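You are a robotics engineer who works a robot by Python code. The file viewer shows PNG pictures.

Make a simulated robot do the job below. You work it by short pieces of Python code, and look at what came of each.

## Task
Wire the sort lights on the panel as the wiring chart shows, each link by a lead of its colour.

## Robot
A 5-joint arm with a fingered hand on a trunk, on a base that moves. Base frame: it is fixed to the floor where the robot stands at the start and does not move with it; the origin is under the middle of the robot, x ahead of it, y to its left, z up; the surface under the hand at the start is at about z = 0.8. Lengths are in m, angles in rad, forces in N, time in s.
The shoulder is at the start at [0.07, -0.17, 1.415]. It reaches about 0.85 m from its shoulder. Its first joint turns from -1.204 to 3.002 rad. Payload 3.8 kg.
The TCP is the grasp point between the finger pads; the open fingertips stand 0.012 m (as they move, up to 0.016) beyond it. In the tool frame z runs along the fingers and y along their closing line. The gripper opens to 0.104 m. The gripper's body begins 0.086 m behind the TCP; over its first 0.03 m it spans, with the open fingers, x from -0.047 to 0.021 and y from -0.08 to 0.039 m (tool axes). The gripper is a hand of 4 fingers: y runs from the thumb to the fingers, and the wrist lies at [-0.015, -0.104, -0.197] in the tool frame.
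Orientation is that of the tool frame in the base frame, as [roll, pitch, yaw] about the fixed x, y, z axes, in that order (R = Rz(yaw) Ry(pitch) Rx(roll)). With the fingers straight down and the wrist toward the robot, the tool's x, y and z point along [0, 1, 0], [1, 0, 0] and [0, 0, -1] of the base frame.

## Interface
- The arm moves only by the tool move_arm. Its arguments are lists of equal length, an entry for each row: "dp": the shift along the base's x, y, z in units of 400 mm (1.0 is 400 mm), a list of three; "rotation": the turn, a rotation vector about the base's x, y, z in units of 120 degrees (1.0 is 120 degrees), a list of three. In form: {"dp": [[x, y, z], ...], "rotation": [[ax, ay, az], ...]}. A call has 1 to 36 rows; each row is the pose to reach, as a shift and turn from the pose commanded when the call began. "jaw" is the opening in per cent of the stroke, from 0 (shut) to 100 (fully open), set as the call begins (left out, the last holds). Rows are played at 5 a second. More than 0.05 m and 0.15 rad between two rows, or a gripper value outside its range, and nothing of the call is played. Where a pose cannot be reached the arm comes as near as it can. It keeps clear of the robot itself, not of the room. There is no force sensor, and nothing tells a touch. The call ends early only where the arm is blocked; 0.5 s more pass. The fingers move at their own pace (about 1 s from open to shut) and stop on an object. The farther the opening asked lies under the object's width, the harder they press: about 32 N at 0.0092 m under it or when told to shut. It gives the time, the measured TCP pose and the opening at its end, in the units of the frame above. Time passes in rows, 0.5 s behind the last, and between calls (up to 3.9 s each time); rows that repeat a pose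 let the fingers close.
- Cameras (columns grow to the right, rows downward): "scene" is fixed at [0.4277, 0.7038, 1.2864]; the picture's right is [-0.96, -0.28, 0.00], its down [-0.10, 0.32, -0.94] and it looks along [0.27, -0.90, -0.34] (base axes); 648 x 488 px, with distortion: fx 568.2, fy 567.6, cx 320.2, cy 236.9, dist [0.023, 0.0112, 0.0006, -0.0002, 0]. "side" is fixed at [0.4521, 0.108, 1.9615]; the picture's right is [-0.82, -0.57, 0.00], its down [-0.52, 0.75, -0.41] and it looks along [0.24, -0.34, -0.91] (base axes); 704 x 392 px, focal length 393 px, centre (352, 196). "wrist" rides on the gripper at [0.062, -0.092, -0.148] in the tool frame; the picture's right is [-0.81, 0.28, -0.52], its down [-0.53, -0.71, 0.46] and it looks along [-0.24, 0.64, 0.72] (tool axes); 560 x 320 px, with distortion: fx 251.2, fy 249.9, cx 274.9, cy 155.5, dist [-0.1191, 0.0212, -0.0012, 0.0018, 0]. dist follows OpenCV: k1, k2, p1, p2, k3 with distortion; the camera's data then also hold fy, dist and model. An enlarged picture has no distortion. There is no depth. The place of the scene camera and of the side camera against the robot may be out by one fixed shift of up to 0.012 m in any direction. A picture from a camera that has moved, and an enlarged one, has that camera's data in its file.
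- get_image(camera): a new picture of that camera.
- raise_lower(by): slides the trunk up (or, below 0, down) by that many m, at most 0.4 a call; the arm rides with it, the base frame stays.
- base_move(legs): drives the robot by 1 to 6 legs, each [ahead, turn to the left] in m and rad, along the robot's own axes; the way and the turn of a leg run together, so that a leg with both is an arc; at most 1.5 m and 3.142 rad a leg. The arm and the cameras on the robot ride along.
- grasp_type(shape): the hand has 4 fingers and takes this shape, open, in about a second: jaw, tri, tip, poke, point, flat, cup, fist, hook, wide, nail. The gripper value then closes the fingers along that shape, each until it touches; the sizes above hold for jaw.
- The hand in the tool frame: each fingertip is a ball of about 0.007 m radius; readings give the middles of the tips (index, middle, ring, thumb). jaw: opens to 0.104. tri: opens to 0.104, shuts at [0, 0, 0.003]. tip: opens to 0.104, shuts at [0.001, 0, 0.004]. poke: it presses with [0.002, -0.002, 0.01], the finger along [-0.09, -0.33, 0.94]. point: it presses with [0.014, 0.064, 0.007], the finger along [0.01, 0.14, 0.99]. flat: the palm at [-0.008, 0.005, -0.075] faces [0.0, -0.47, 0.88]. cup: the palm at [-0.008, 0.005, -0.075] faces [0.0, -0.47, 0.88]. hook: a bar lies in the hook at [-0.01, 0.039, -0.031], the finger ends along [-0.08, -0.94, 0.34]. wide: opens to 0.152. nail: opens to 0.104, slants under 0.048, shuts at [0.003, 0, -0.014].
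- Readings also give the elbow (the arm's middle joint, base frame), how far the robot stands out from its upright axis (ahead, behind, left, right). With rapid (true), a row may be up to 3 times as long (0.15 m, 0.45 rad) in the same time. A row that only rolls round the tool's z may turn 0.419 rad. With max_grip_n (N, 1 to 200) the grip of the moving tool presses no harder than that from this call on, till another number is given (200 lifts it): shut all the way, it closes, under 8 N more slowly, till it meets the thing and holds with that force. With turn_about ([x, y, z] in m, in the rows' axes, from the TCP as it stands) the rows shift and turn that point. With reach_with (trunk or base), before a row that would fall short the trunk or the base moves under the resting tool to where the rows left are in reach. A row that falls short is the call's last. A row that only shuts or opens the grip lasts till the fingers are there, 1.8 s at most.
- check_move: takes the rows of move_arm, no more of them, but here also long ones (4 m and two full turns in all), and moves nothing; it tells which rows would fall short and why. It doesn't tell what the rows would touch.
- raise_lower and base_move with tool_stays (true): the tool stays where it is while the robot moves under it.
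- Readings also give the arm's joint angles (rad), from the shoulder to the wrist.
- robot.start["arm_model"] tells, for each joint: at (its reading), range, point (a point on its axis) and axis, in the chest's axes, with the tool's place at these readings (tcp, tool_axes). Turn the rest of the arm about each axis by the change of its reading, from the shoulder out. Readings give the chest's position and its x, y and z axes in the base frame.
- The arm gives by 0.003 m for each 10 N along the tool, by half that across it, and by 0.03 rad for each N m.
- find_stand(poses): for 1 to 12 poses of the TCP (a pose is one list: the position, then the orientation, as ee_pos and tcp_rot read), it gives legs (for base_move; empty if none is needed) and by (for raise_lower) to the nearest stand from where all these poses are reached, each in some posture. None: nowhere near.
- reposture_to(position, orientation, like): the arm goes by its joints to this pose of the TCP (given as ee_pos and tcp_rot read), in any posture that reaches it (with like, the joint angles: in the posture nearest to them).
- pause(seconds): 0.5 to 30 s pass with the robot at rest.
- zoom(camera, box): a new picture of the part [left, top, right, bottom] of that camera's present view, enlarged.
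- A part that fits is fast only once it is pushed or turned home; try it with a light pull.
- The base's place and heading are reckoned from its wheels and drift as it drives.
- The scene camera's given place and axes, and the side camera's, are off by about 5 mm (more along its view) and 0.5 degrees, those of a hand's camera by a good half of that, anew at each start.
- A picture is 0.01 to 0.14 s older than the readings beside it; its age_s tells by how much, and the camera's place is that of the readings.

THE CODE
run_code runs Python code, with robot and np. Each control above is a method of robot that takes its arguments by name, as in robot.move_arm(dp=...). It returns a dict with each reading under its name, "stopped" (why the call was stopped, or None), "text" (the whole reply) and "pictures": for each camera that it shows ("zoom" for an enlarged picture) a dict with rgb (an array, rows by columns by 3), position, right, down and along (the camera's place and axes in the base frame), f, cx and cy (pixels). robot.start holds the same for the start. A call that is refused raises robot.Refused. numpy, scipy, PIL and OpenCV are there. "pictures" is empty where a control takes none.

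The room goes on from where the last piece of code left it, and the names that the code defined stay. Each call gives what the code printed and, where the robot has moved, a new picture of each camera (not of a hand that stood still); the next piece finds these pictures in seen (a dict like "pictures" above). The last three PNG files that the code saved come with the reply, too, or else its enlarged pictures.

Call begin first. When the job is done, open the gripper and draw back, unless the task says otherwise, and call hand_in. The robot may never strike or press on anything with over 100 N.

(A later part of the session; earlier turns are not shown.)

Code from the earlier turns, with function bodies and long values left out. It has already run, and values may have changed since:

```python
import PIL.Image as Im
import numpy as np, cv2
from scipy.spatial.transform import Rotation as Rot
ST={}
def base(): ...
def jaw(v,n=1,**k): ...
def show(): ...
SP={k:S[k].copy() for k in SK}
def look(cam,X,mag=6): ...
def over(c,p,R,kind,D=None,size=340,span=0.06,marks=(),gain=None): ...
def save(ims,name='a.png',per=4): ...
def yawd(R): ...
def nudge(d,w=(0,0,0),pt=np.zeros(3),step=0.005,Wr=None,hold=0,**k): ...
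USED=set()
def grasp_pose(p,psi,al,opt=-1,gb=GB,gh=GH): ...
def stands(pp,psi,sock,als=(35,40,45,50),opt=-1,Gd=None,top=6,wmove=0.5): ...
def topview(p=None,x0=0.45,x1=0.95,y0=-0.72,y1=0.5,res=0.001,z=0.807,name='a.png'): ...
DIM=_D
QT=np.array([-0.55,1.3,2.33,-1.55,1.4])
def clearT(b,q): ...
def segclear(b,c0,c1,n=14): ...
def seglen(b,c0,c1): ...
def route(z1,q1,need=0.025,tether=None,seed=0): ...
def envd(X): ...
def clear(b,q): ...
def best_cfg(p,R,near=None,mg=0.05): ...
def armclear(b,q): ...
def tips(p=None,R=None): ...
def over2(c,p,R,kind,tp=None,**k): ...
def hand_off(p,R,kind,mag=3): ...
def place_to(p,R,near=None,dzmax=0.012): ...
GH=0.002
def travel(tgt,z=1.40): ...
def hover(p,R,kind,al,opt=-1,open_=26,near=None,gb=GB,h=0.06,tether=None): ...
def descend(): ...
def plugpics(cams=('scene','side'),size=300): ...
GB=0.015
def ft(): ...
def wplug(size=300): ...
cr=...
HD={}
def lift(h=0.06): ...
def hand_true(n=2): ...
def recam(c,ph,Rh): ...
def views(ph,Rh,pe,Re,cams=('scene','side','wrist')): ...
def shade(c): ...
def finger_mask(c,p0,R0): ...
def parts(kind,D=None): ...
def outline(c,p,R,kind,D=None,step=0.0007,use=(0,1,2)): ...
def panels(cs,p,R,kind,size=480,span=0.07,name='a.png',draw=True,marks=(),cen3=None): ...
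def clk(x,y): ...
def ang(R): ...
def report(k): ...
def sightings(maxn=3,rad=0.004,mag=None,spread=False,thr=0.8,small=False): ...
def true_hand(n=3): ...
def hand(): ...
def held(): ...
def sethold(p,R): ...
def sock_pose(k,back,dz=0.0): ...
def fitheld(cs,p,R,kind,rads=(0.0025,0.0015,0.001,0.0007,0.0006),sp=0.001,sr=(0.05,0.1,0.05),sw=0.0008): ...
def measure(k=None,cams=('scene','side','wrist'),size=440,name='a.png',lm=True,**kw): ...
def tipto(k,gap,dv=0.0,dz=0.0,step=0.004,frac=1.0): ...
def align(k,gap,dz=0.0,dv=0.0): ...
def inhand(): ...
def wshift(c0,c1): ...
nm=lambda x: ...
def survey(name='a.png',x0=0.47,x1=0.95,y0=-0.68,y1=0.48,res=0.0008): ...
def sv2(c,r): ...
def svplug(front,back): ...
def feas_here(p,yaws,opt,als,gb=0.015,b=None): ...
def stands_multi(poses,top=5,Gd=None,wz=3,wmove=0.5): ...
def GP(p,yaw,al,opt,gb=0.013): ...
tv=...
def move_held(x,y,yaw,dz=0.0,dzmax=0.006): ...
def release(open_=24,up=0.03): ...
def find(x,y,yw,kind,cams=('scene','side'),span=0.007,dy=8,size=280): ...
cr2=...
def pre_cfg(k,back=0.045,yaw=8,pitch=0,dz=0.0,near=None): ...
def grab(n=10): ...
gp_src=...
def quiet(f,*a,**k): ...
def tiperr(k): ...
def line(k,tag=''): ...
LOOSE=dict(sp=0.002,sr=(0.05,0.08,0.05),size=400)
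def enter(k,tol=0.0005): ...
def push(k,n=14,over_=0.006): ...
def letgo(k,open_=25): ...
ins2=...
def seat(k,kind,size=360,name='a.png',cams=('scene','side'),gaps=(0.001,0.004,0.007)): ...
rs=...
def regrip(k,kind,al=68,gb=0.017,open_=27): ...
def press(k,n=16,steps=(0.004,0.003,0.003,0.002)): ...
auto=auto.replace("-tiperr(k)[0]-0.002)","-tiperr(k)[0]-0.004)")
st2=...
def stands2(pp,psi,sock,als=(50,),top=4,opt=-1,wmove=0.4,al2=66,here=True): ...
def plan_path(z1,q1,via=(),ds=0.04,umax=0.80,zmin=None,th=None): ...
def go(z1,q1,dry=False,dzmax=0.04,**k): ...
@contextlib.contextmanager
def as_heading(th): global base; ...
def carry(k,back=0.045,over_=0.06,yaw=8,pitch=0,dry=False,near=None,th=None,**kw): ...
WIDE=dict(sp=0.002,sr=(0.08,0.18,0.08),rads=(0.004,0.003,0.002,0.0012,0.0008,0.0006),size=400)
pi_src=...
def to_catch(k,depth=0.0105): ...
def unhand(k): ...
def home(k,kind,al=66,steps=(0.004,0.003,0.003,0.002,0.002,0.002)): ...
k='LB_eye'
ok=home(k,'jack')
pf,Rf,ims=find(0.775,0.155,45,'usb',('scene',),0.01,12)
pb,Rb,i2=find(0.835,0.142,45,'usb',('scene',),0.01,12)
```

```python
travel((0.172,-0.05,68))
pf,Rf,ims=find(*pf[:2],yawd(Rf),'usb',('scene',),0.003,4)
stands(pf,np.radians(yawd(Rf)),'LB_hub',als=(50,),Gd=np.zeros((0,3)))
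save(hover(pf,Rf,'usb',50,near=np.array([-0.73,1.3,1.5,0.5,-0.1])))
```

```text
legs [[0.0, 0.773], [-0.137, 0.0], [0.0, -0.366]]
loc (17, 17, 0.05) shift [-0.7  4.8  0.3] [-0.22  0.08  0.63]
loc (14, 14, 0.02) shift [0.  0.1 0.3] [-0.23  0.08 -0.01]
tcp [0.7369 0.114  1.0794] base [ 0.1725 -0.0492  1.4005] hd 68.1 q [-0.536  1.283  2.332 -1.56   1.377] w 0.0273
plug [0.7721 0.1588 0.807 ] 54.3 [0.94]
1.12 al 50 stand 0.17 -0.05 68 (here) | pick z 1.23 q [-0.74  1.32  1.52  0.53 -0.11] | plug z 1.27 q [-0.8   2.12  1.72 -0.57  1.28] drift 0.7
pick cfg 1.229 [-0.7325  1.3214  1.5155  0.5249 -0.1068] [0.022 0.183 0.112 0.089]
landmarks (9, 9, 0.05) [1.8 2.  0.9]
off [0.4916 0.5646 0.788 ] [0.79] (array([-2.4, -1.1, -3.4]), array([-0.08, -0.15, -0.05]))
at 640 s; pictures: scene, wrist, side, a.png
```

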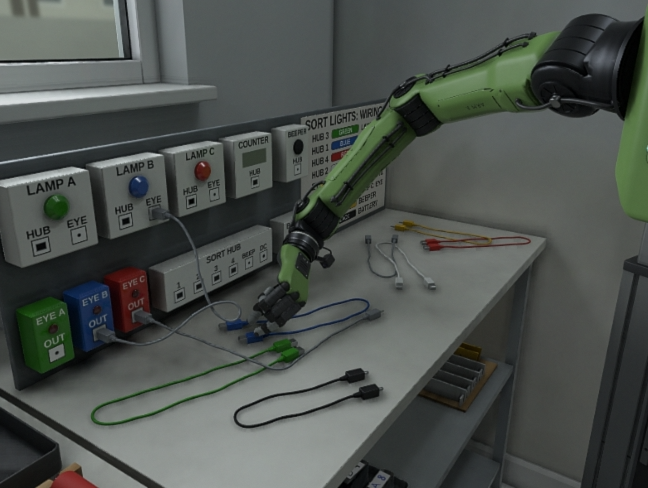

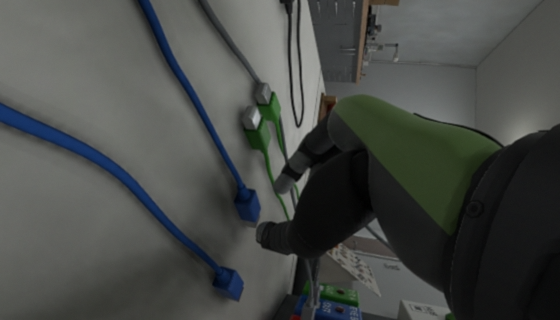

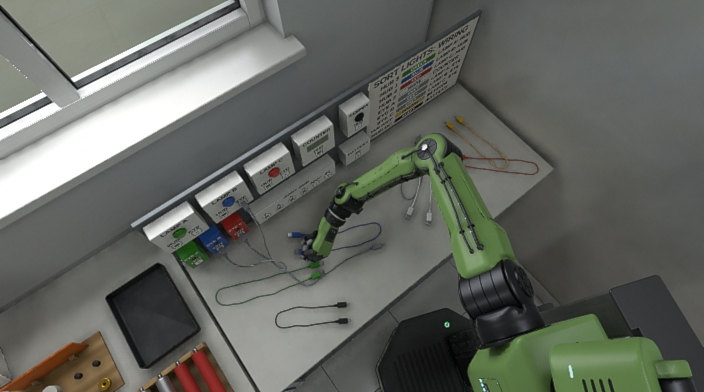

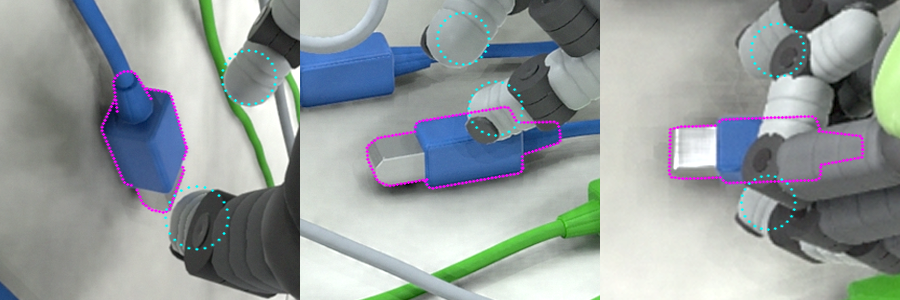

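```python
descend();grab(10);lift(0.06);k='LB_hub'
carry(k,over_=0.02,yaw=6,pitch=4,via=[(0.76,0.13,0.99),(0.79,0.22,1.04)]);print(ft());show()
measure(k,**WIDE);print(inhand())
```

```text
down (array([1. , 0.5, 0.5]), array([ 0.03, -0.19, -0.41]))
w 10.5 index [ 1.4 12.   3.9] thumb [  0.1 -12.5   3.3]
pre 1.245 [-0.6559  1.9989  1.9019 -0.6638  1.0247]
w 10.7 index [ 1.4 12.   3.9] thumb [  1.1 -12.5   2.9]
tcp [0.8447 0.2672 1.0198] base [ 0.1731 -0.0507  1.2484] hd 68.1 q [-0.668  2.011  1.897 -0.663  1.035] w 0.0107
landmarks (12, 12, 0.07) off [0.3 0.8 0.8] [-0.06 -0.28  0.07]
moved in hand [-0.6 -0.4  0.9] [ 1.1 -5.6 -3. ] ['83/99(pin 25)', '56/62(pin 48)', '86/95(pin 0)'] wrist off [ 0.  -0.   0.2]
tip-socket (u,v,z) mm [-33.2   0.9   2.9] face [-46.2   0.2   0.7] yaw 3.0 nose-up 9.6 roll 0.1
P [-6.7  0.3 14.9]  yaw -2.7 nose-up 5.5 roll 0.5
at 674 s; pictures: scene, wrist, side, a.png
```

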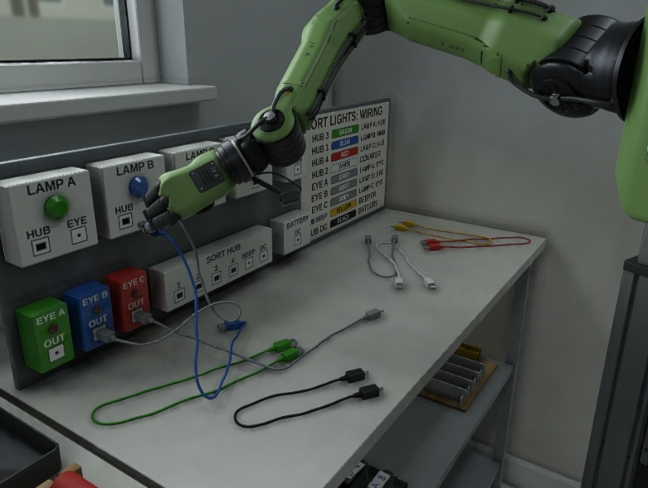

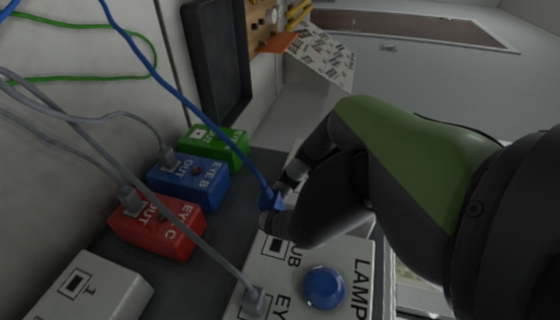

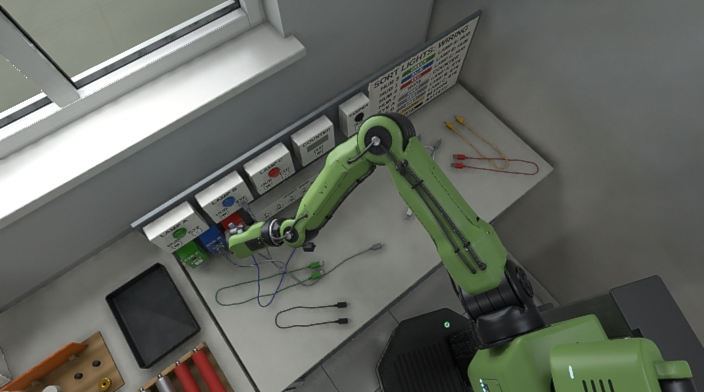

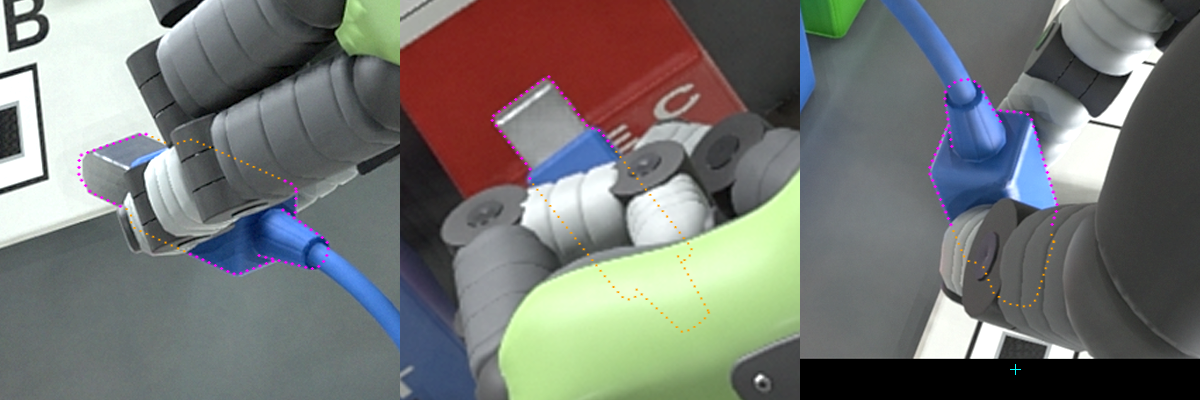

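```python
pi_src=pi_src.replace("if not enter(k):","if not enter(k,0.0004 if HD['kind']=='usb' else 0.0005):");exec(pi_src)
if to_catch(k): unhand(k);seat(k,'usb',cams=('scene','wrist'),size=320)
```

```text
aligned tip [-6.   1.3  0.4] face -19.2 yaw 0.9 nose-up 1.1 roll 0.4 | [ 0.1 -0.1  0.2] [-0.3 -0.9  0.4] ['83/94(pin 10)', '23/25(pin 23)', '86/93(pin 0)']  LM
near tip [-3.9 -0.2  0.3] face -17.1 yaw 0.2 nose-up 0.6 roll 0.8 | [ 0.  -0.  -0.1] [-0.1  0.2 -0.2] ['86/100(pin 11)', '14/22(pin 14)', '88/93(pin 0)']  LM
entered tip [ 2.9  0.5 -0. ] face -10.3 yaw 3.2 nose-up 1.3 roll -0.7 | [0.3 0.3 0.2] [-1.1 -1.1  3.5] ['79/84(pin 0)', '0/0(pin 0)', '89/95(pin 0)']  LM
catch tip [7.1 0.2 0.1] face -6.1 yaw 1.6 nose-up 0.9 roll -0.4 | [-0.6 -0.5  0. ] [ 0.6 -0.2 -1.8] ['81/85(pin 0)', '0/0(pin 0)', '91/93(pin 0)']  LM
w 9.0 index [ 1.1 10.8  4.7] thumb [  0.7 -12.3   2.6]
LB_hub face [-5.9 -0.6 -0.3] yaw 1.7 nose-up 0.9 roll 0.5 ['113/117(pin 4)', '109/116(pin 6)']
at 690 s; pictures: scene, wrist, side, a.png
```

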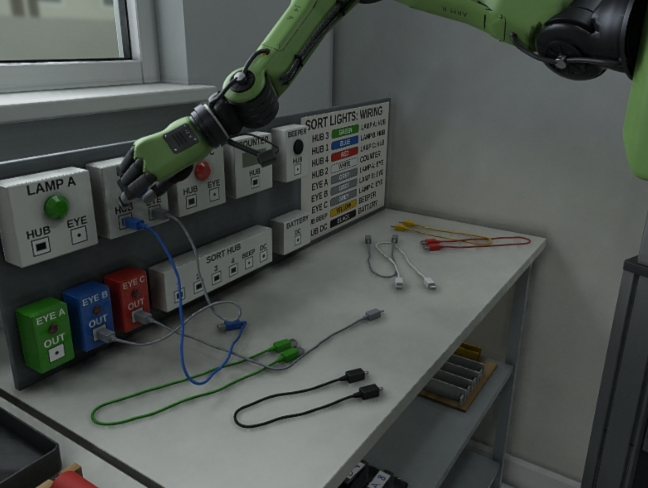

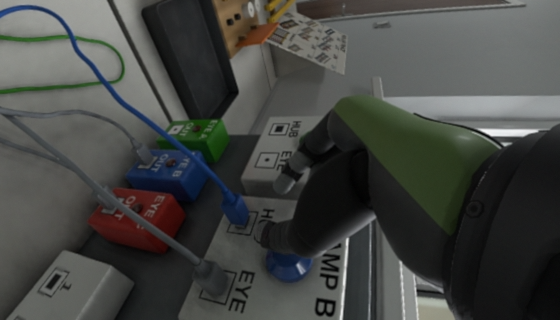

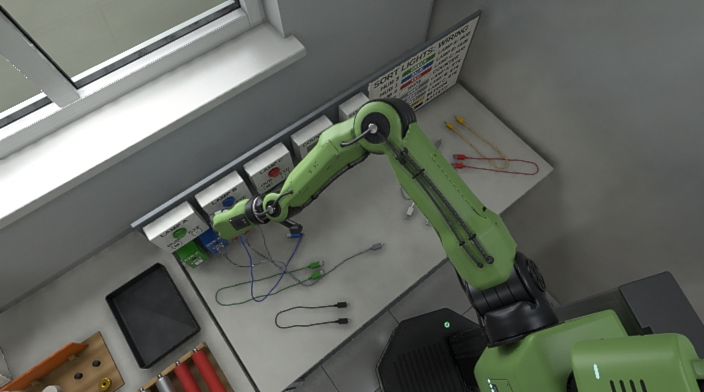

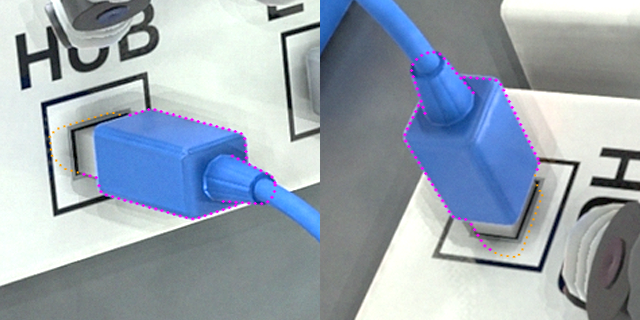

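```python
ok=home(k,'usb');print(ok)
if ok:
    letgo(k);lift(0.02);ims=seat(k,'usb',size=320,name=None,cams=('scene',))
    save(ims+[over(look(c,[0.825,0.14,0.807]),pb,Rb,'usb',size=320,span=0.1) for c in('scene','side')])
```

```text
regrip cfg 1.193 [-0.6526  2.0687  1.8765 -0.8471  1.0024] [0.026 0.232 0.151 0.136] drift 0.5
landmarks (13, 13, 0.05) [-0.2  1.  -0.1]
down (array([ 2.9,  1.2, -0.7]), array([-0.04,  0.05,  0.03]))
w 8.2 index [ 1.9 11.4  3.7] thumb [ -1.1 -12.8   3.7]
held tip [6.3 0.3 0.3] face -6.9 yaw -1.2 nose-up 0.7 roll -2.1 | [-0.1  0.9 -0. ] [-1.9 -0.7 -1.2] ['22/35(pin 6)', '79/86(pin 0)']  LM
cmd 10 tip [ 7.  -0.2  0.2] face -6.2 yaw -3.1 nose-up 2.3 roll -2.7 | [-0.6 -0.4 -0.9] [-0.5 -1.6 -2. ] ['17/26(pin 2)', '62/91(pin 0)']  LM
    w 8.3 index [ 3.4 11.   4.7] thumb [  1.  -13.3   2.5]
cmd 13 tip [ 7.5 -0.4  0.1] face -5.7 yaw -3.9 nose-up 1.6 roll -2.2 | [-0.3 -0.2 -0.3] [ 0.6  0.6 -0.8] ['17/20(pin 0)', '67/90(pin 0)']  LM
    w 8.4 index [ 3.4 11.   4.7] thumb [  1.  -13.3   2.5]
cmd 16 tip [ 8.2 -0.5  0.2] face -4.9 yaw -4.8 nose-up 1.7 roll -1.5 | [-0.4 -0.2 -0.1] [ 0.7 -0.2 -0.9] ['17/19(pin 0)', '67/92(pin 0)']  LM
    w 8.5 index [ 3.4 11.   4.7] thumb [  1.5 -13.1   3.2]
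cmd 18 tip [ 8.9 -0.5  0.4] face -4.2 yaw -5.3 nose-up 2.5 roll 0.3 | [-0.   0.1  0.2] [ 1.8 -1.1 -0.5] ['17/18(pin 0)', '81/93(pin 0)']  LM
    w 8.4 index [ 3.4 11.   4.7] thumb [  1.5 -13.1   3.2]
cmd 20 tip [ 9.2 -0.6  0.4] face -3.9 yaw -5.7 nose-up 2.7 roll 0.5 | [-0.2 -0.2 -0.1] [ 0.2 -0.2 -0.3] ['16/20(pin 0)', '79/94(pin 0)']  LM
    w 8.6 index [ 3.4 11.   4.7] thumb [  1.5 -13.1   3.2]
cmd 22 tip [13.4 -1.7  0.2] face 0.4 yaw -7.7 nose-up 1.6 roll -0.8 | [ 0.6 -0.5 -0.1] [-1.2  1.3 -2. ] ['18/25(pin 7)', '65/92(pin 0)']  LM
    w 9.7 index [ 3.4 11.   4.7] thumb [  1.5 -13.1   3.2]
True
LB_hub face [-0.2  0.2 -0.1] yaw -2.0 nose-up 0.5 roll 1.0 ['104/108(pin 0)']
at 717 s; pictures: scene, wrist, side, a.png
```

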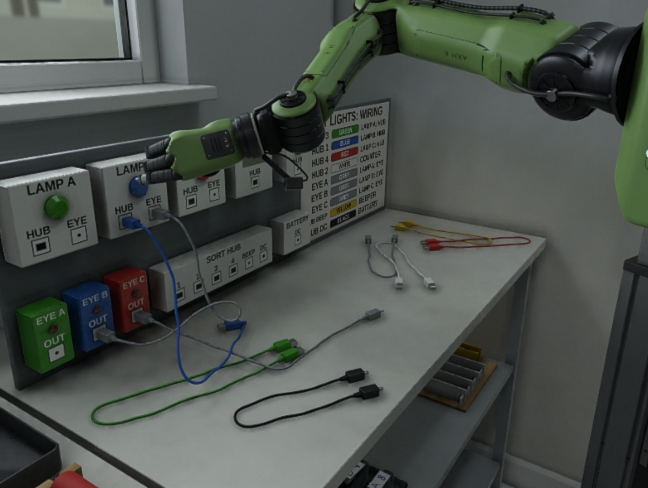

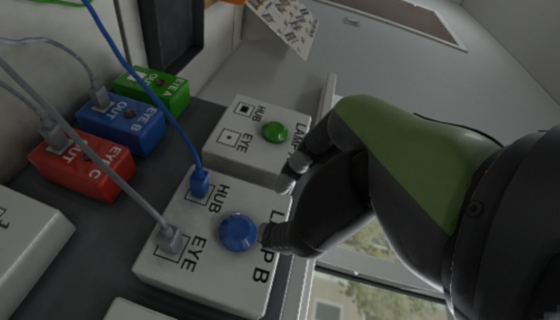

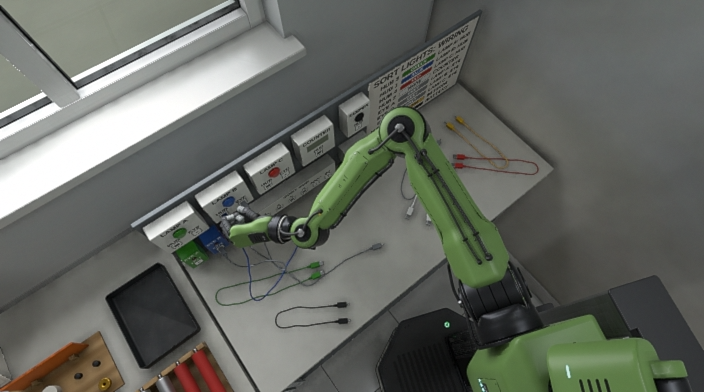

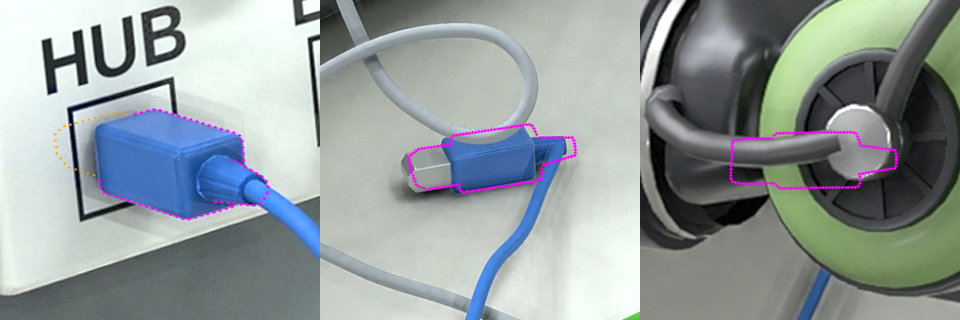

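```python
rs=rs.replace("nudge([d,0,0.15*d],","y_,p_,_=Rot.from_matrix(held()[1]).as_euler('ZYX');nudge([d,-0.15*d+np.clip(0.02*y_,-0.001,0.001),0.1*d+np.clip(-0.02*p_,-0.001,0.001)],");exec(rs)
travel((base()[0],base()[1],56))
pb,Rb,ims=find(0.831,0.147,50,'usb',span=0.004);save(ims,'b.png')
stands(pb,np.radians(yawd(Rb)),'H1',als=(50,),Gd=np.zeros((0,3)))
gp,gR=grasp_pose(pb,np.radians(yawd(Rb)),np.radians(50),-1,GB,GH);z,q=best_cfg(gp,gR,np.array([-0.52,1.79,1.61,0.6,0.3]))
for h in(0,0.022,0.05): print(armclear(np.r_[base()[:3],z+h],q))
go(z+0.045,q,dry=True,via=[(0.76,0.03,0.95),(0.78,0.09,0.87)])
```

```text
legs [[0.0, -0.212]]
loc (15, 15, 0.04) shift [-0.3 -1.6 -0.1] [-0.22  0.1  -0.22]
loc (7, 7, 0.04) shift [ 0.1  0.  -0.1] [-0.22  0.11 -0.  ]
tcp [ 0.7587 -0.0094  1.0792] base [ 0.1705 -0.0497  1.3995] hd 55.9 q [-0.553  1.304  2.334 -1.553  1.398] w 0.0279
plug [0.8307 0.1475 0.807 ] 56.7 [0.76, 0.79]
1.19 al 50 stand 0.17 -0.05 56 (here) | pick z 1.05 q [-0.55  1.77  1.53  0.71  0.24] | plug z 1.06 q [-0.68  2.21  1.85 -0.49  1.22] drift 0.9
[0.022 0.166 0.06  0.026]
[0.044 0.167 0.059 0.021]
[0.047 0.173 0.059 0.017]
clear 0.017
[[ 0.76  0.76  0.76  0.76  0.76  0.76  0.77  0.77  0.78  0.79  0.8   0.82]
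 [-0.    0.    0.01  0.02  0.03  0.04  0.05  0.07  0.08  0.1   0.12  0.13]
 [ 1.06  1.03  1.01  0.98  0.96  0.94  0.92  0.9   0.88  0.87  0.86  0.86]]
lean [29, 30, 31, 31, 30, 30, 29, 29, 31, 36, 43, 49]
at 731 s; pictures: scene, wrist, side, b.png
```

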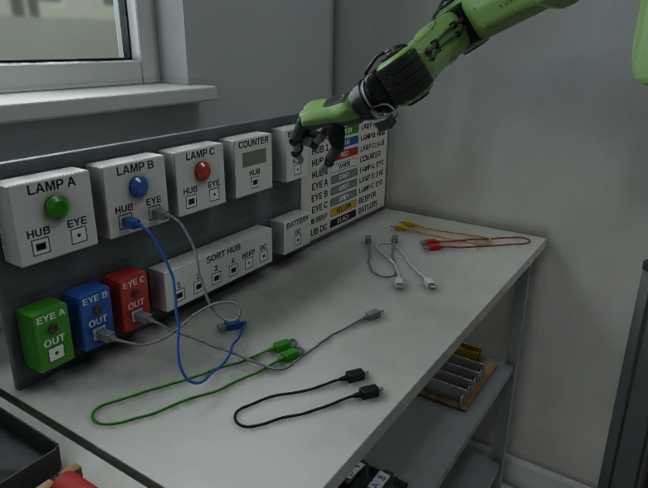

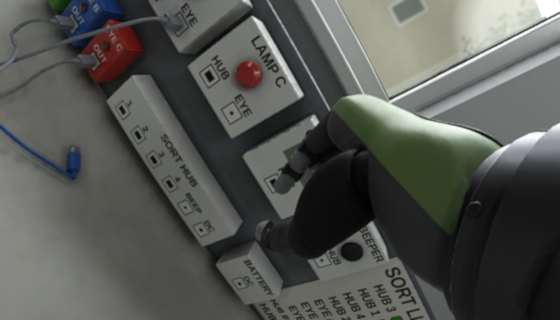

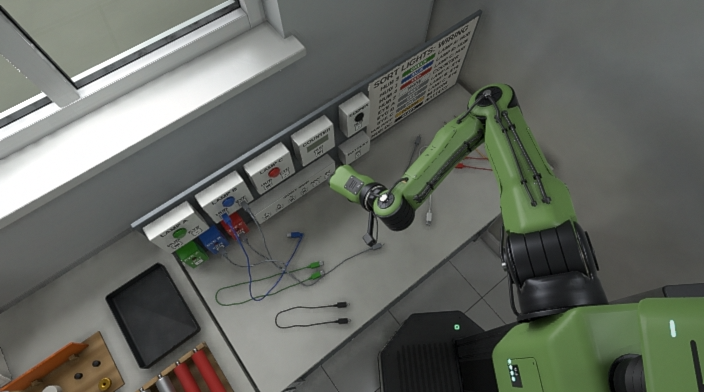

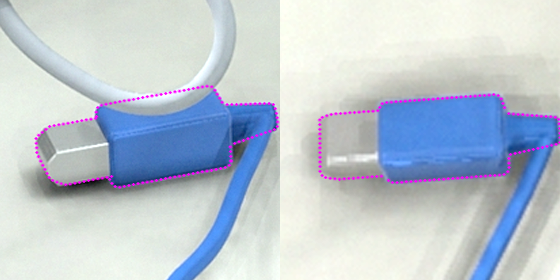

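```python
tv=tv.replace("tether=None):","tether=None,**gk):").replace("assert go(z+h,q)","assert go(z+h,q,**gk)").replace("assert go(z2,q2)","assert go(z2,q2,**gk)");exec(tv)
save(hover(pb,Rb,'usb',50,near=q,h=0.045,via=[(0.76,0.03,0.95),(0.78,0.09,0.87)]))
```

```text
pick cfg 1.047 [-0.5465  1.7726  1.5279  0.7148  0.245 ] [0.022 0.166 0.06  0.026]
off [-1.8074  1.4751  0.3926] [0.72] (array([-0.2, -0.2, -0.2]), array([ 0.29, -0.12, -0.11]))
at 758 s; pictures: scene, wrist, side, a.png
```

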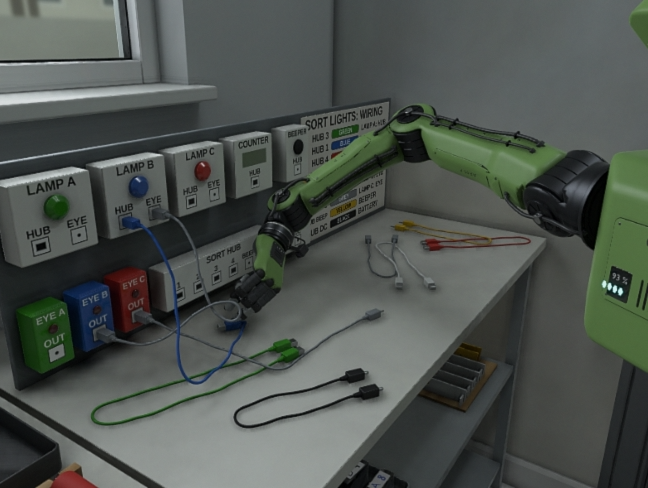

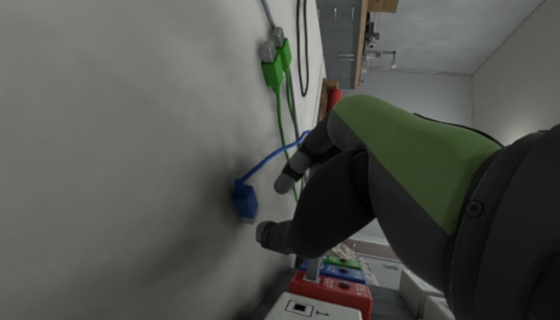

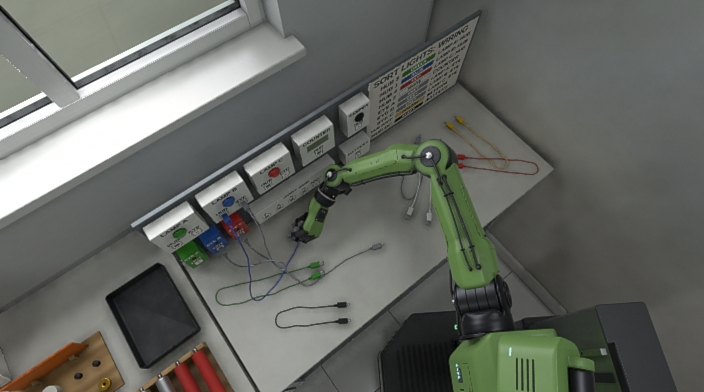

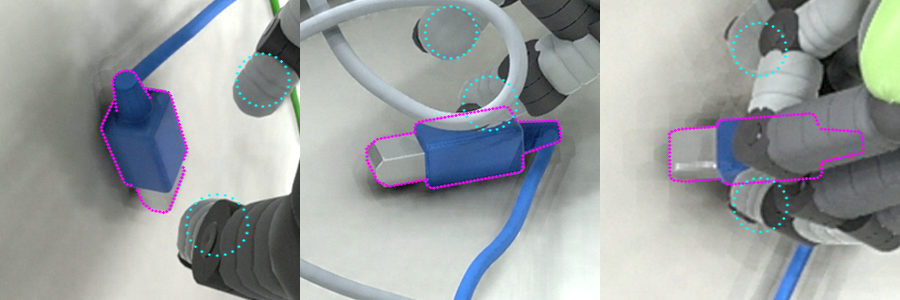

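```python
descend();grab(10);lift(0.03);k='H1'
carry(k,back=0.04,over_=0.0,yaw=3,pitch=2,via=[(0.82,0.14,0.86)]);print(ft());show()
measure(k,**WIDE);print(inhand())
```

```text
down (array([-0.1, -0.7,  0.5]), array([-0.48,  0.07,  0.38]))
w 10.1 index [ 0.6 12.   4.1] thumb [ -0.9 -12.5   3.6]
pre 1.059 [-0.6104  2.1257  1.974  -0.5599  1.0799]
w 10.1 index [ 0.6 12.   4.1] thumb [ -0.9 -12.5   3.6]
tcp [0.8508 0.1746 0.8603] base [ 0.1718 -0.0501  1.0575] hd 56.0 q [-0.607  2.124  1.977 -0.562  1.084] w 0.0101
landmarks (2, 2, 0.07) off [ 0.6 -0.1 -0.4] [-0.05 -0.13  0.16]
moved in hand [-2.3  0.2  0.4] [-4.4 -0.8  1.5] ['66/88(pin 31)', '27/55(pin 20)', '78/90(pin 0)'] wrist off [ 0.2 -0.2  0. ]
tip-socket (u,v,z) mm [-26.6  -0.1  -0.6] face [-39.7  -1.1  -1.2] yaw 4.6 nose-up 2.4 roll -4.3
P [-6.4  0.6 15. ]  yaw 1.3 nose-up 0.9 roll -4.2
at 778 s; pictures: scene, wrist, side, a.png
```

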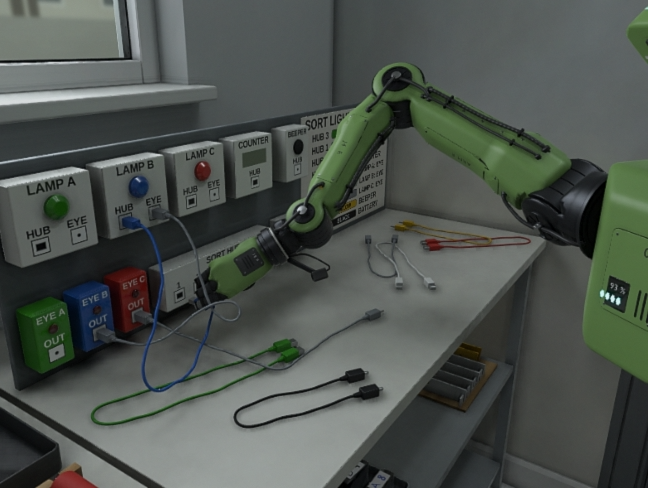

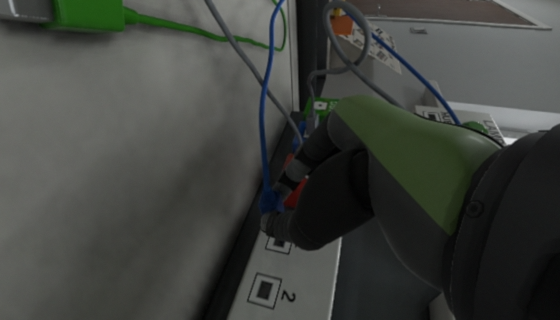

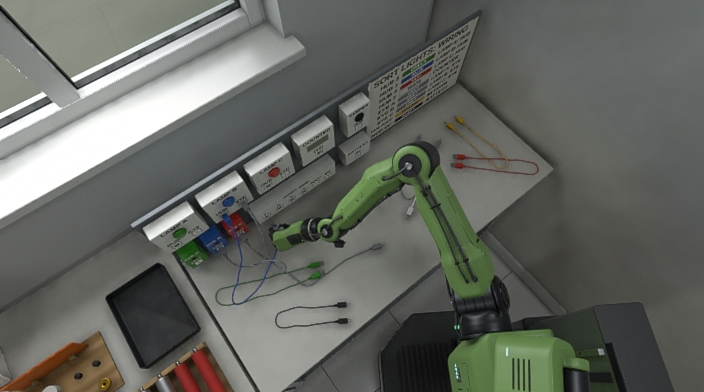

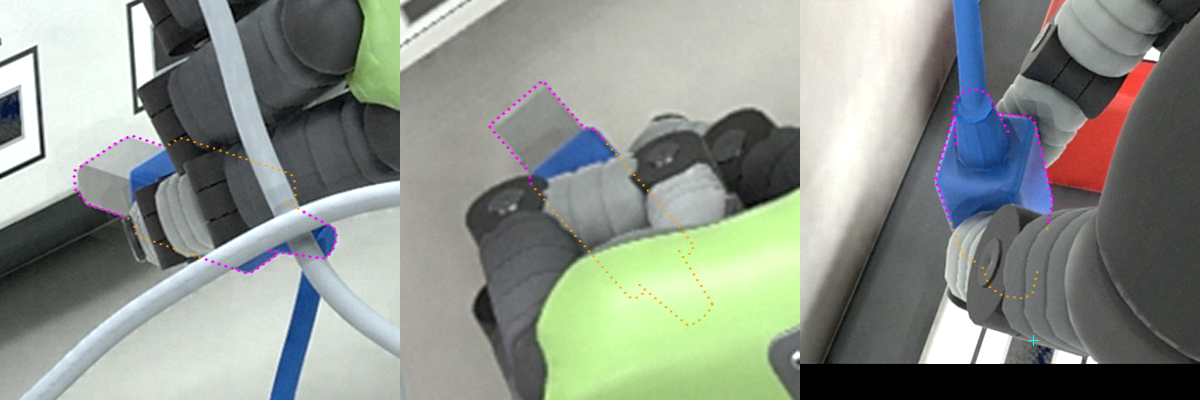

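```python
if to_catch(k): unhand(k);seat(k,'usb',cams=('scene','wrist'),size=320)
```

```text
aligned tip [-6.2  0.9 -1.1] face -19.4 yaw 0.1 nose-up 0.6 roll 0.9 | [ 0.3  0.1 -0.2] [ 0.3 -0.1 -0.1] ['66/90(pin 14)', '37/44(pin 36)', '78/91(pin 0)']  LM
near tip [-4.5  0.9 -0.6] face -17.7 yaw 0.3 nose-up 0.4 roll 1.1 | [ 0.1  0.1 -0.1] [0.2 0.2 0.1] ['70/84(pin 13)', '34/43(pin 33)', '78/91(pin 0)']  LM
near tip [-2.9 -0.2  0.6] face -16.1 yaw 0.3 nose-up 1.3 roll 0.2 | [0.3 0.  0.1] [-0.6 -0.3 -0.1] ['63/90(pin 16)', '33/40(pin 31)', '78/91(pin 0)']  LM
entered tip [ 2.8  0.1 -0.5] face -10.4 yaw -1.0 nose-up 0.2 roll 1.4 | [-0.4 -0.4 -0.2] [ 1.3  0.1 -1.4] ['61/68(pin 5)', '7/11(pin 7)', '82/94(pin 0)']  LM
catch tip [ 6.5 -0.  -0.1] face -6.7 yaw -1.9 nose-up -0.3 roll 1.5 | [-0.4 -0.1  0. ] [ 0.5 -0.2 -0.4] ['58/67(pin 0)', '0/0(pin 0)', '84/93(pin 0)']  LM
w 8.5 index [ 0.6 12.   4.1] thumb [  0.1 -12.5   2.9]
H1 face [-6.6 -0.   0.1] yaw -1.6 nose-up 0.2 roll 1.8 ['102/115(pin 5)', '101/113(pin 4)']
at 790 s; pictures: scene, wrist, side, a.png
```

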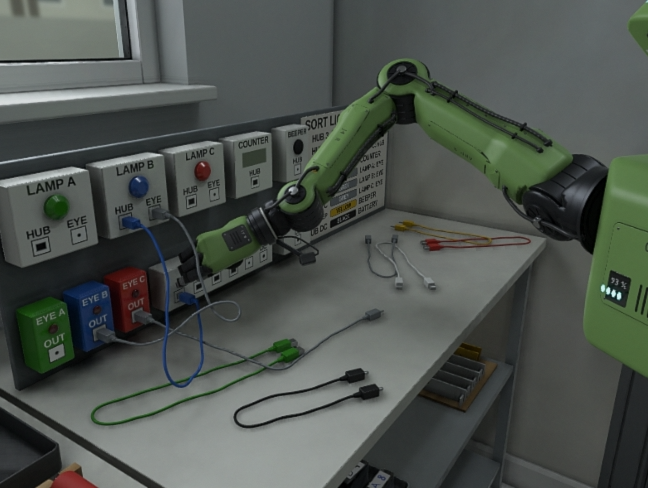

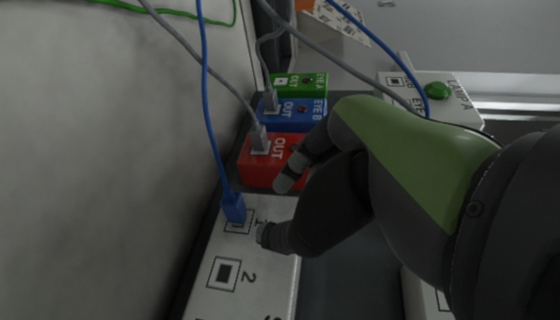

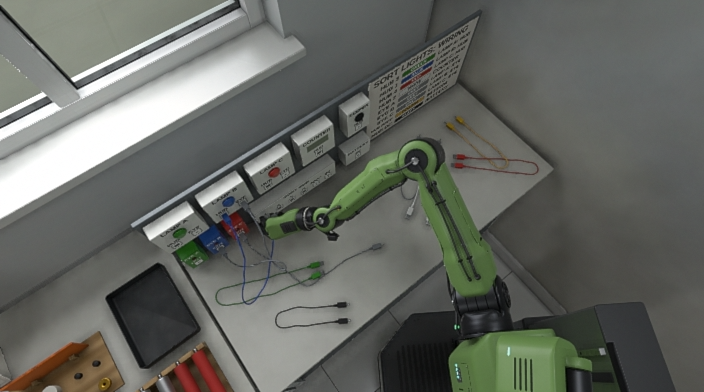

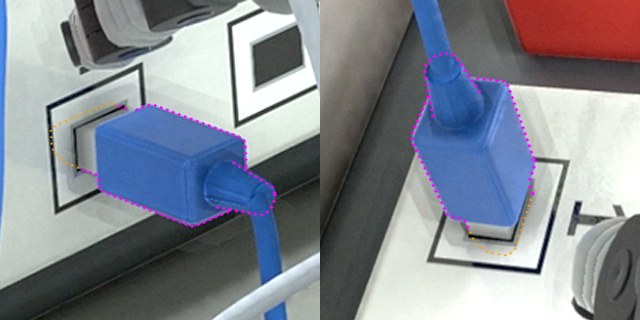

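```python
ok=home(k,'usb');print(ok)
if ok:
    letgo(k);nudge([-0.01,-0.04,0.01],step=0.01);seat(k,'usb',size=320,name='b.png',cams=('scene','wrist'))
```

```text
regrip cfg 0.985 [-0.5389  2.1794  1.9985 -0.7604  0.9928] [0.035 0.159 0.141 0.096] drift 0.7
landmarks (8, 8, 0.03) [ 0.6  0.6 -0.3]
down (array([ 1.1,  1. , -0.3]), array([-0.2 ,  0.05, -0.21]))
w 6.6 index [0.6 9.9 4.4] thumb [ -0.1 -14.1   2.5]
held tip [ 6.6 -0.4  0.1] face -6.6 yaw 1.0 nose-up 0.1 roll -0.6 | [-0.   0.1 -0. ] [-0.4  0.1  1. ] ['22/36(pin 2)', '62/76(pin 0)']  LM
cmd 11 tip [ 6.5 -0.4  0.2] face -6.7 yaw 1.2 nose-up 0.1 roll -0.8 | [-0.5 -0.1 -0.1] [-0.3 -0.2  0.1] ['27/36(pin 3)', '61/76(pin 0)']  LM
    w 6.7 index [0.6 9.9 4.4] thumb [ -0.1 -14.1   2.5]
cmd 14 tip [ 7.3 -0.4  0.2] face -5.9 yaw 0.8 nose-up 0.4 roll -0.1 | [-0.2 -0.1  0. ] [ 0.8 -0.5 -0.4] ['20/31(pin 0)', '63/78(pin 0)']  LM
    w 6.6 index [0.6 9.9 4.4] thumb [ -0.1 -14.1   2.5]
cmd 17 tip [ 8.4 -0.3  0.3] face -4.8 yaw 1.1 nose-up 0.6 roll 0.1 | [-0.7 -0.  -0.1] [ 0.3 -0.2  0.3] ['20/27(pin 0)', '73/79(pin 0)']  LM
    w 6.7 index [1.8 8.8 3.9] thumb [  1.3 -14.4   3.4]
cmd 19 tip [11.7 -0.4  0.3] face -1.5 yaw 1.0 nose-up -0.0 roll -0.1 | [ 0.  -0.1 -0.1] [-0.2  0.6 -0. ] ['25/25(pin 0)', '68/78(pin 0)']  LM
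    w 7.2 index [ 0.8 10.   4. ] thumb [  1.3 -14.4   3.4]
True
H1 face [-1.4 -0.2  0.3] yaw 1.6 nose-up -0.7 roll 0.4 ['106/111(pin 0)', '43/73(pin 0)']
at 811 s; pictures: scene, wrist, side, a.png, b.png
```

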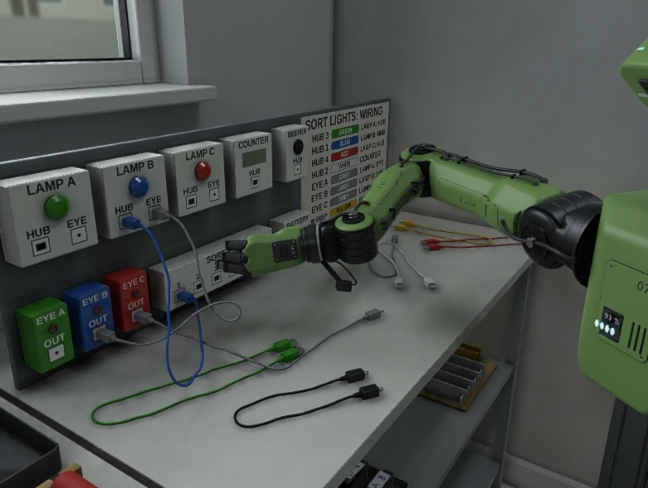

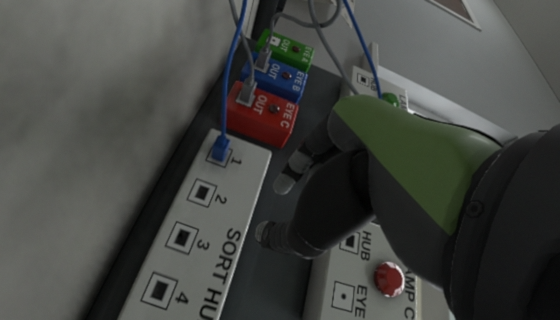

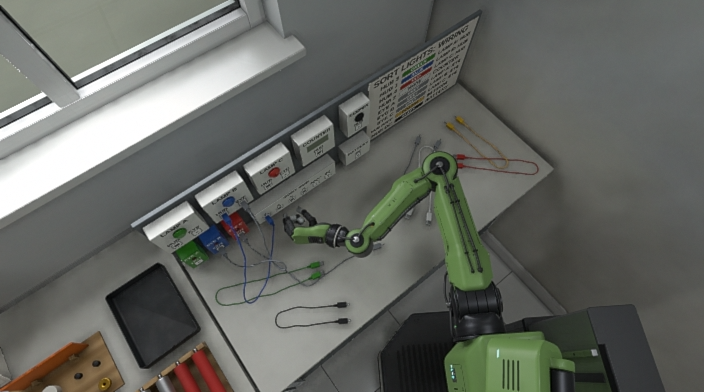

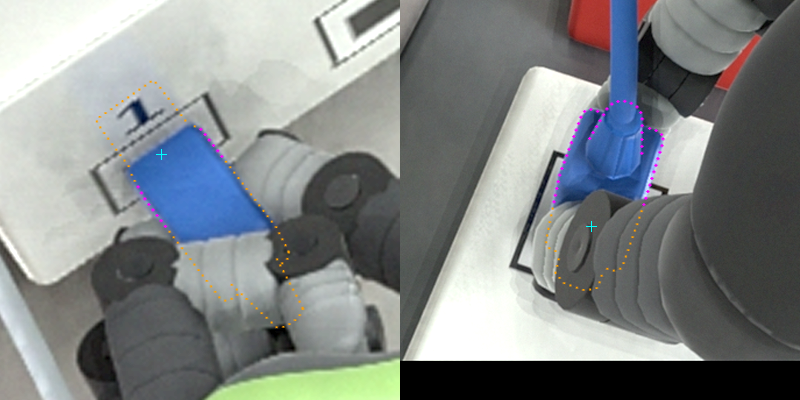

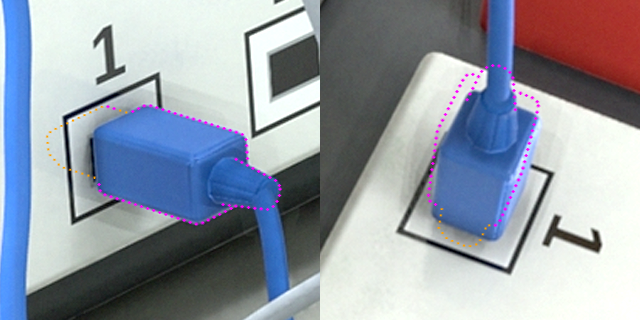

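```python
rs2=r'''
def press(k,n=16,steps=None):
    grab(n);quiet(measure,k,axis=SP[k],**LOOSE);line(k,'held');HD['cmd']=tiperr(k)[0];pl=DIM[HD['kind']]['pl'];hist=[]
    for i in range(10):
        lag=HD['cmd']-tiperr(k)[0];d=0.005 if lag<0.002 else 0.003 if lag<0.009 else 0.002
        y_,p_,_=Rot.from_matrix(held()[1]).as_euler('ZYX');nudge([d,-0.15*d+np.clip(0.02*y_,-0.001,0.001),0.1*d+np.clip(-0.02*p_,-0.001,0.001)],pt=HD['P'],step=0.002,hold=1)
        HD['cmd']+=d;quiet(measure,k,axis=SP[k],**LOOSE);e=tiperr(k);lag=HD['cmd']-e[0];T=np.array(ST['fingertips']);hist.append('%.1f/%.1f'%((e[0]-pl)*1e3,lag*1e3))
        if max(abs(T[0,0]),abs(T[3,0]))>0.008: print('fingers give');break
        if (e[0]>pl-0.0016 and lag>0.0115) or lag>0.016: break
    print('face/lag',' '.join(hist));line(k,'end');print(ft())
def letgo(k,open_=25):
    lag=max(0,HD['cmd']-tiperr(k)[0]-0.004)
    if lag>0.001: nudge([-lag,0.15*lag,-0.1*lag],pt=HD['P'],step=0.002)
    jaw(open_,4);nudge([-0.010,0,0.014],step=0.006);lift(0.03);nudge([-0.025,-0.025,0.005],step=0.01);USED.add(k)
'''
exec(rs2)
HD['seat']=(SP[k]-[0.0014,0,0],np.eye(3))
ok=home(k,'usb');print(ok);letgo(k);seat(k,'usb',size=360,cams=('scene',));
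```

```text
regrip cfg 0.983 [-0.5306  2.1593  1.9808 -0.738   0.9715] [0.029 0.158 0.139 0.095] drift 0.7
landmarks (4, 4, 0.05) [ 0.8  1.2 -0.1]
down (array([0.6, 1.3, 1.3]), array([-0.04, -0.12, -0.02]))
w 11.0 index [ 7.5 10.1  3.4] thumb [  1.  -13.3   2.7]
held tip [13.3  0.2 -0.1] face 0.1 yaw 1.1 nose-up -0.9 roll 0.2 | [ 1.2  1.4 -1.4] [0.1 1.3 1.1] ['28/32(pin 3)', '39/64(pin 0)']  LM
face/lag 0.0/5.0 -0.6/8.7 -0.2/11.2 0.8/12.3
end tip [14.   0.2  0.5] face 0.8 yaw 2.3 nose-up 4.3 roll -0.4 | [-0.4  0.1  0.7] [ 0.5 -1.3  0.8] ['17/17(pin 0)', '55/78(pin 0)']  LM
w 11.7 index [0.6 9.6 3.2] thumb [  3.7 -14.1   3. ]
True
H1 face [-0.4 -0.1  0.1] yaw 0.3 nose-up 0.2 roll 3.1 ['105/110(pin 0)']
at 829 s; pictures: scene, wrist, side, a.png
```

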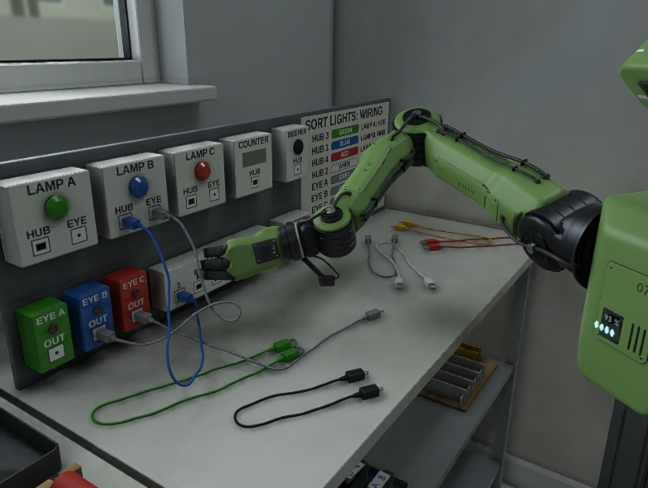

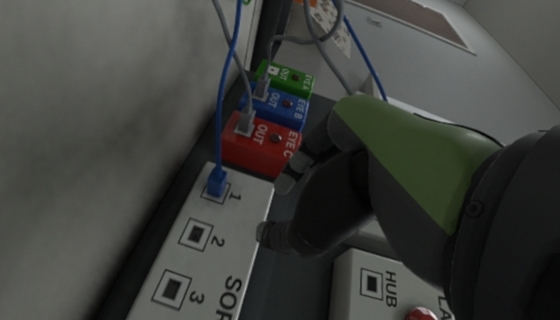

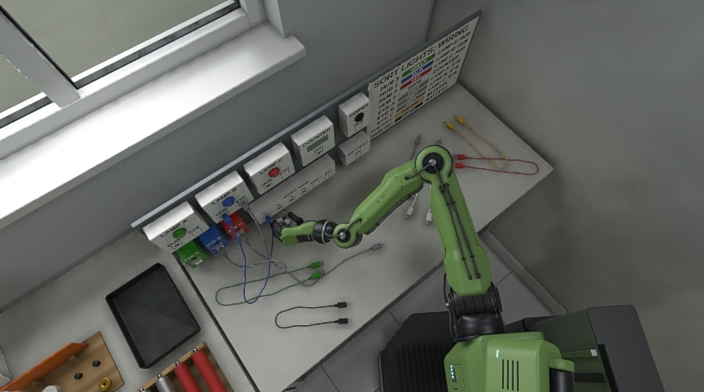

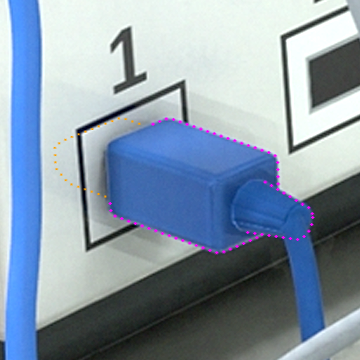

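```python
open('lib_all2.py','w').write('\n'.join([tv,cr,cr2,gp_src,ins2,auto,rs,rs2,st2,pi_src]))
go(1.30,np.array([-0.5,1.3,2.3,-1.5,1.4]),via=[(0.80,0.08,0.96)])
pw1,Rw1,ims=find(0.659,-0.183,120,'usb',('scene',),0.012,12);pw2,Rw2,i2=find(0.605,-0.222,130,'usb',('scene',),0.012,12);save(ims+i2)
for pp,RR in((pw1,Rw1),(pw2,Rw2)): stands2(pp,np.radians(yawd(RR)),'H2',als=(35,42,50),top=4)
Im.fromarray(look('scene',[0.75,-0.33,0.807],6)['rgb']).save('b.png')
```

```text
plug [ 0.6595 -0.1845  0.807 ] 119.3 [0.6]
plug [ 0.6055 -0.2197  0.807 ] 132.7 [0.74]
2.38 al 50 at 0.175 -0.27 pick 45 z 1.03 q [-0.89  2.28  1.51  1.49 -0.52] | plug 80 z 1.16 q [-0.93  2.03  1.52 -0.51  1.39] drift 0.9 | z2 1.07
2.39 al 50 at 0.175 -0.24 pick 40 z 0.99 q [-0.81  2.35  1.51  1.59 -0.49] | plug 75 z 1.14 q [-0.9   2.09  1.6  -0.51  1.38] drift 0.8 | z2 1.06
2.48 al 50 at 0.130 -0.21 pick 40 z 1.00 q [-0.95  2.34  1.26  1.74 -0.59] | plug 65 z 1.07 q [-0.87  2.32  1.47 -0.29  1.48] drift 1.1 | z2 1.01
3.01 al 50 at 0.130 -0.24 pick 45 z 1.04 q [-0.99  2.27  1.27  1.66 -0.59] | plug 70 z 1.09 q [-0.92  2.25  1.42 -0.3   1.49] drift 1.2 | z2 1.03
4.51 al 50 at 0.175 -0.33 pick 45 z 0.99 q [-0.8   2.45  1.65  1.52 -0.56] | plug 90 z 1.18 q [-1.    1.92  1.35 -0.45  1.44] drift 1.2 | z2 1.10
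at 850 s; pictures: scene, wrist, side, a.png, b.png
```

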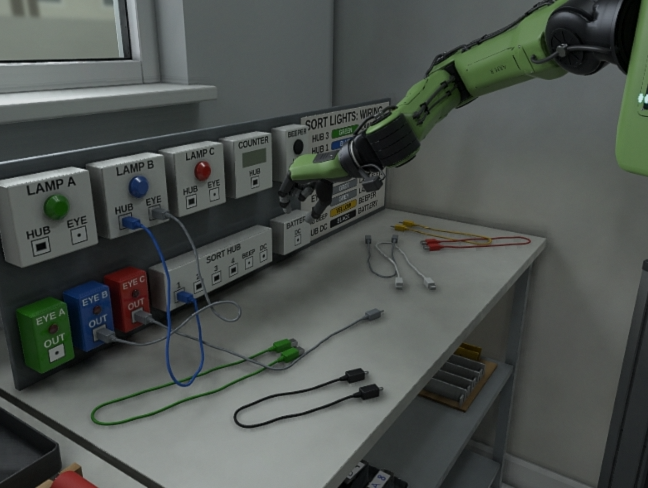

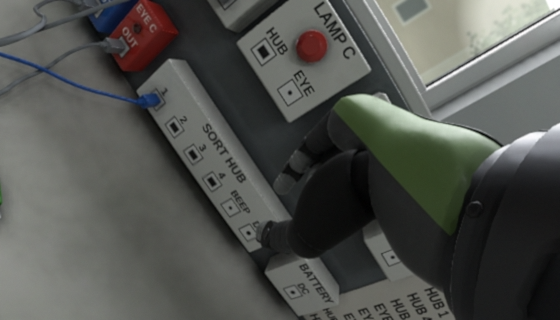

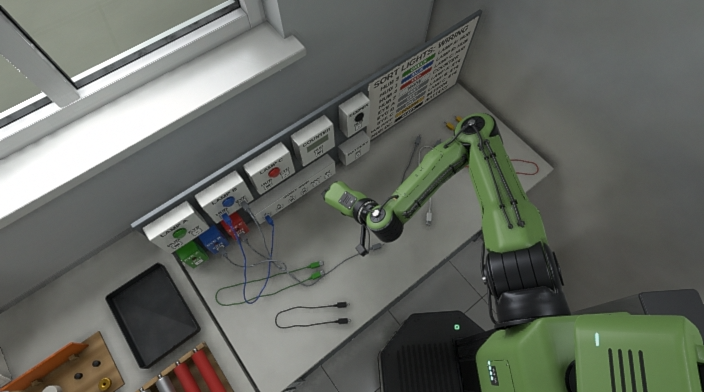

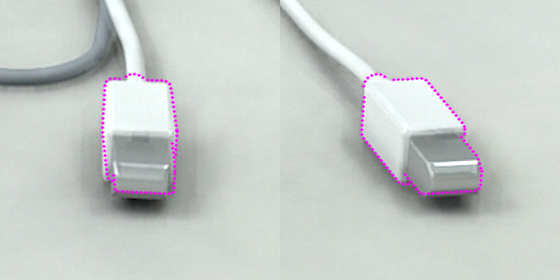

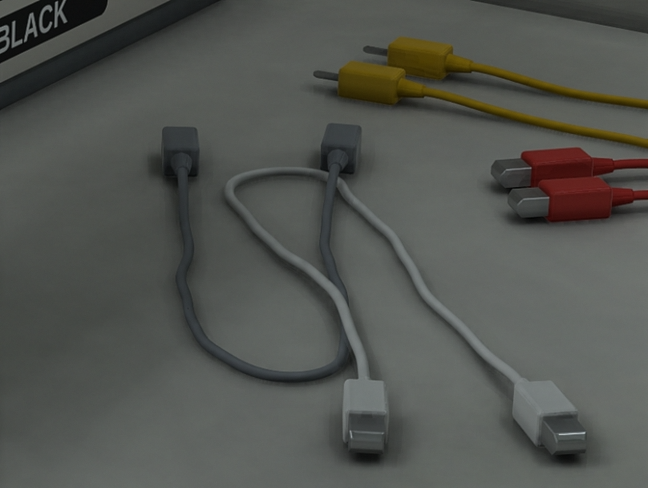

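```python
go(1.30,np.array([0.2,0.7,2.3,-1.6,0.9]),umax=0.72);show()
topview(look('side',[0.73,-0.33,0.807],4),0.57,0.9,-0.5,-0.14,0.0005,name='b.png')
pg1,Rg1,ims=find(0.803,-0.448,-72,'jack',span=0.01,dy=12);pg2,Rg2,i2=find(0.856,-0.402,-57,'jack',span=0.01,dy=12)
pw1,Rw1,i3=find(*pw1[:2],yawd(Rw1),'usb',span=0.005);save(ims+i2+i3,per=6)
```

```text
tcp [0.7619 0.1724 1.0946] base [ 0.1714 -0.0497  1.2984] hd 56.0 q [ 0.197  0.703  2.3   -1.59   0.901] w 0.0278
plug [ 0.8    -0.4453  0.807 ] -68.7 [0.64, 0.56]
plug [ 0.855  -0.4018  0.807 ] -58.7 [0.81, 0.53]
plug [ 0.6584 -0.1821  0.807 ] 119.3 [0.57, 0.03]
at 859 s; pictures: scene, wrist, side, b.png, a.png
```

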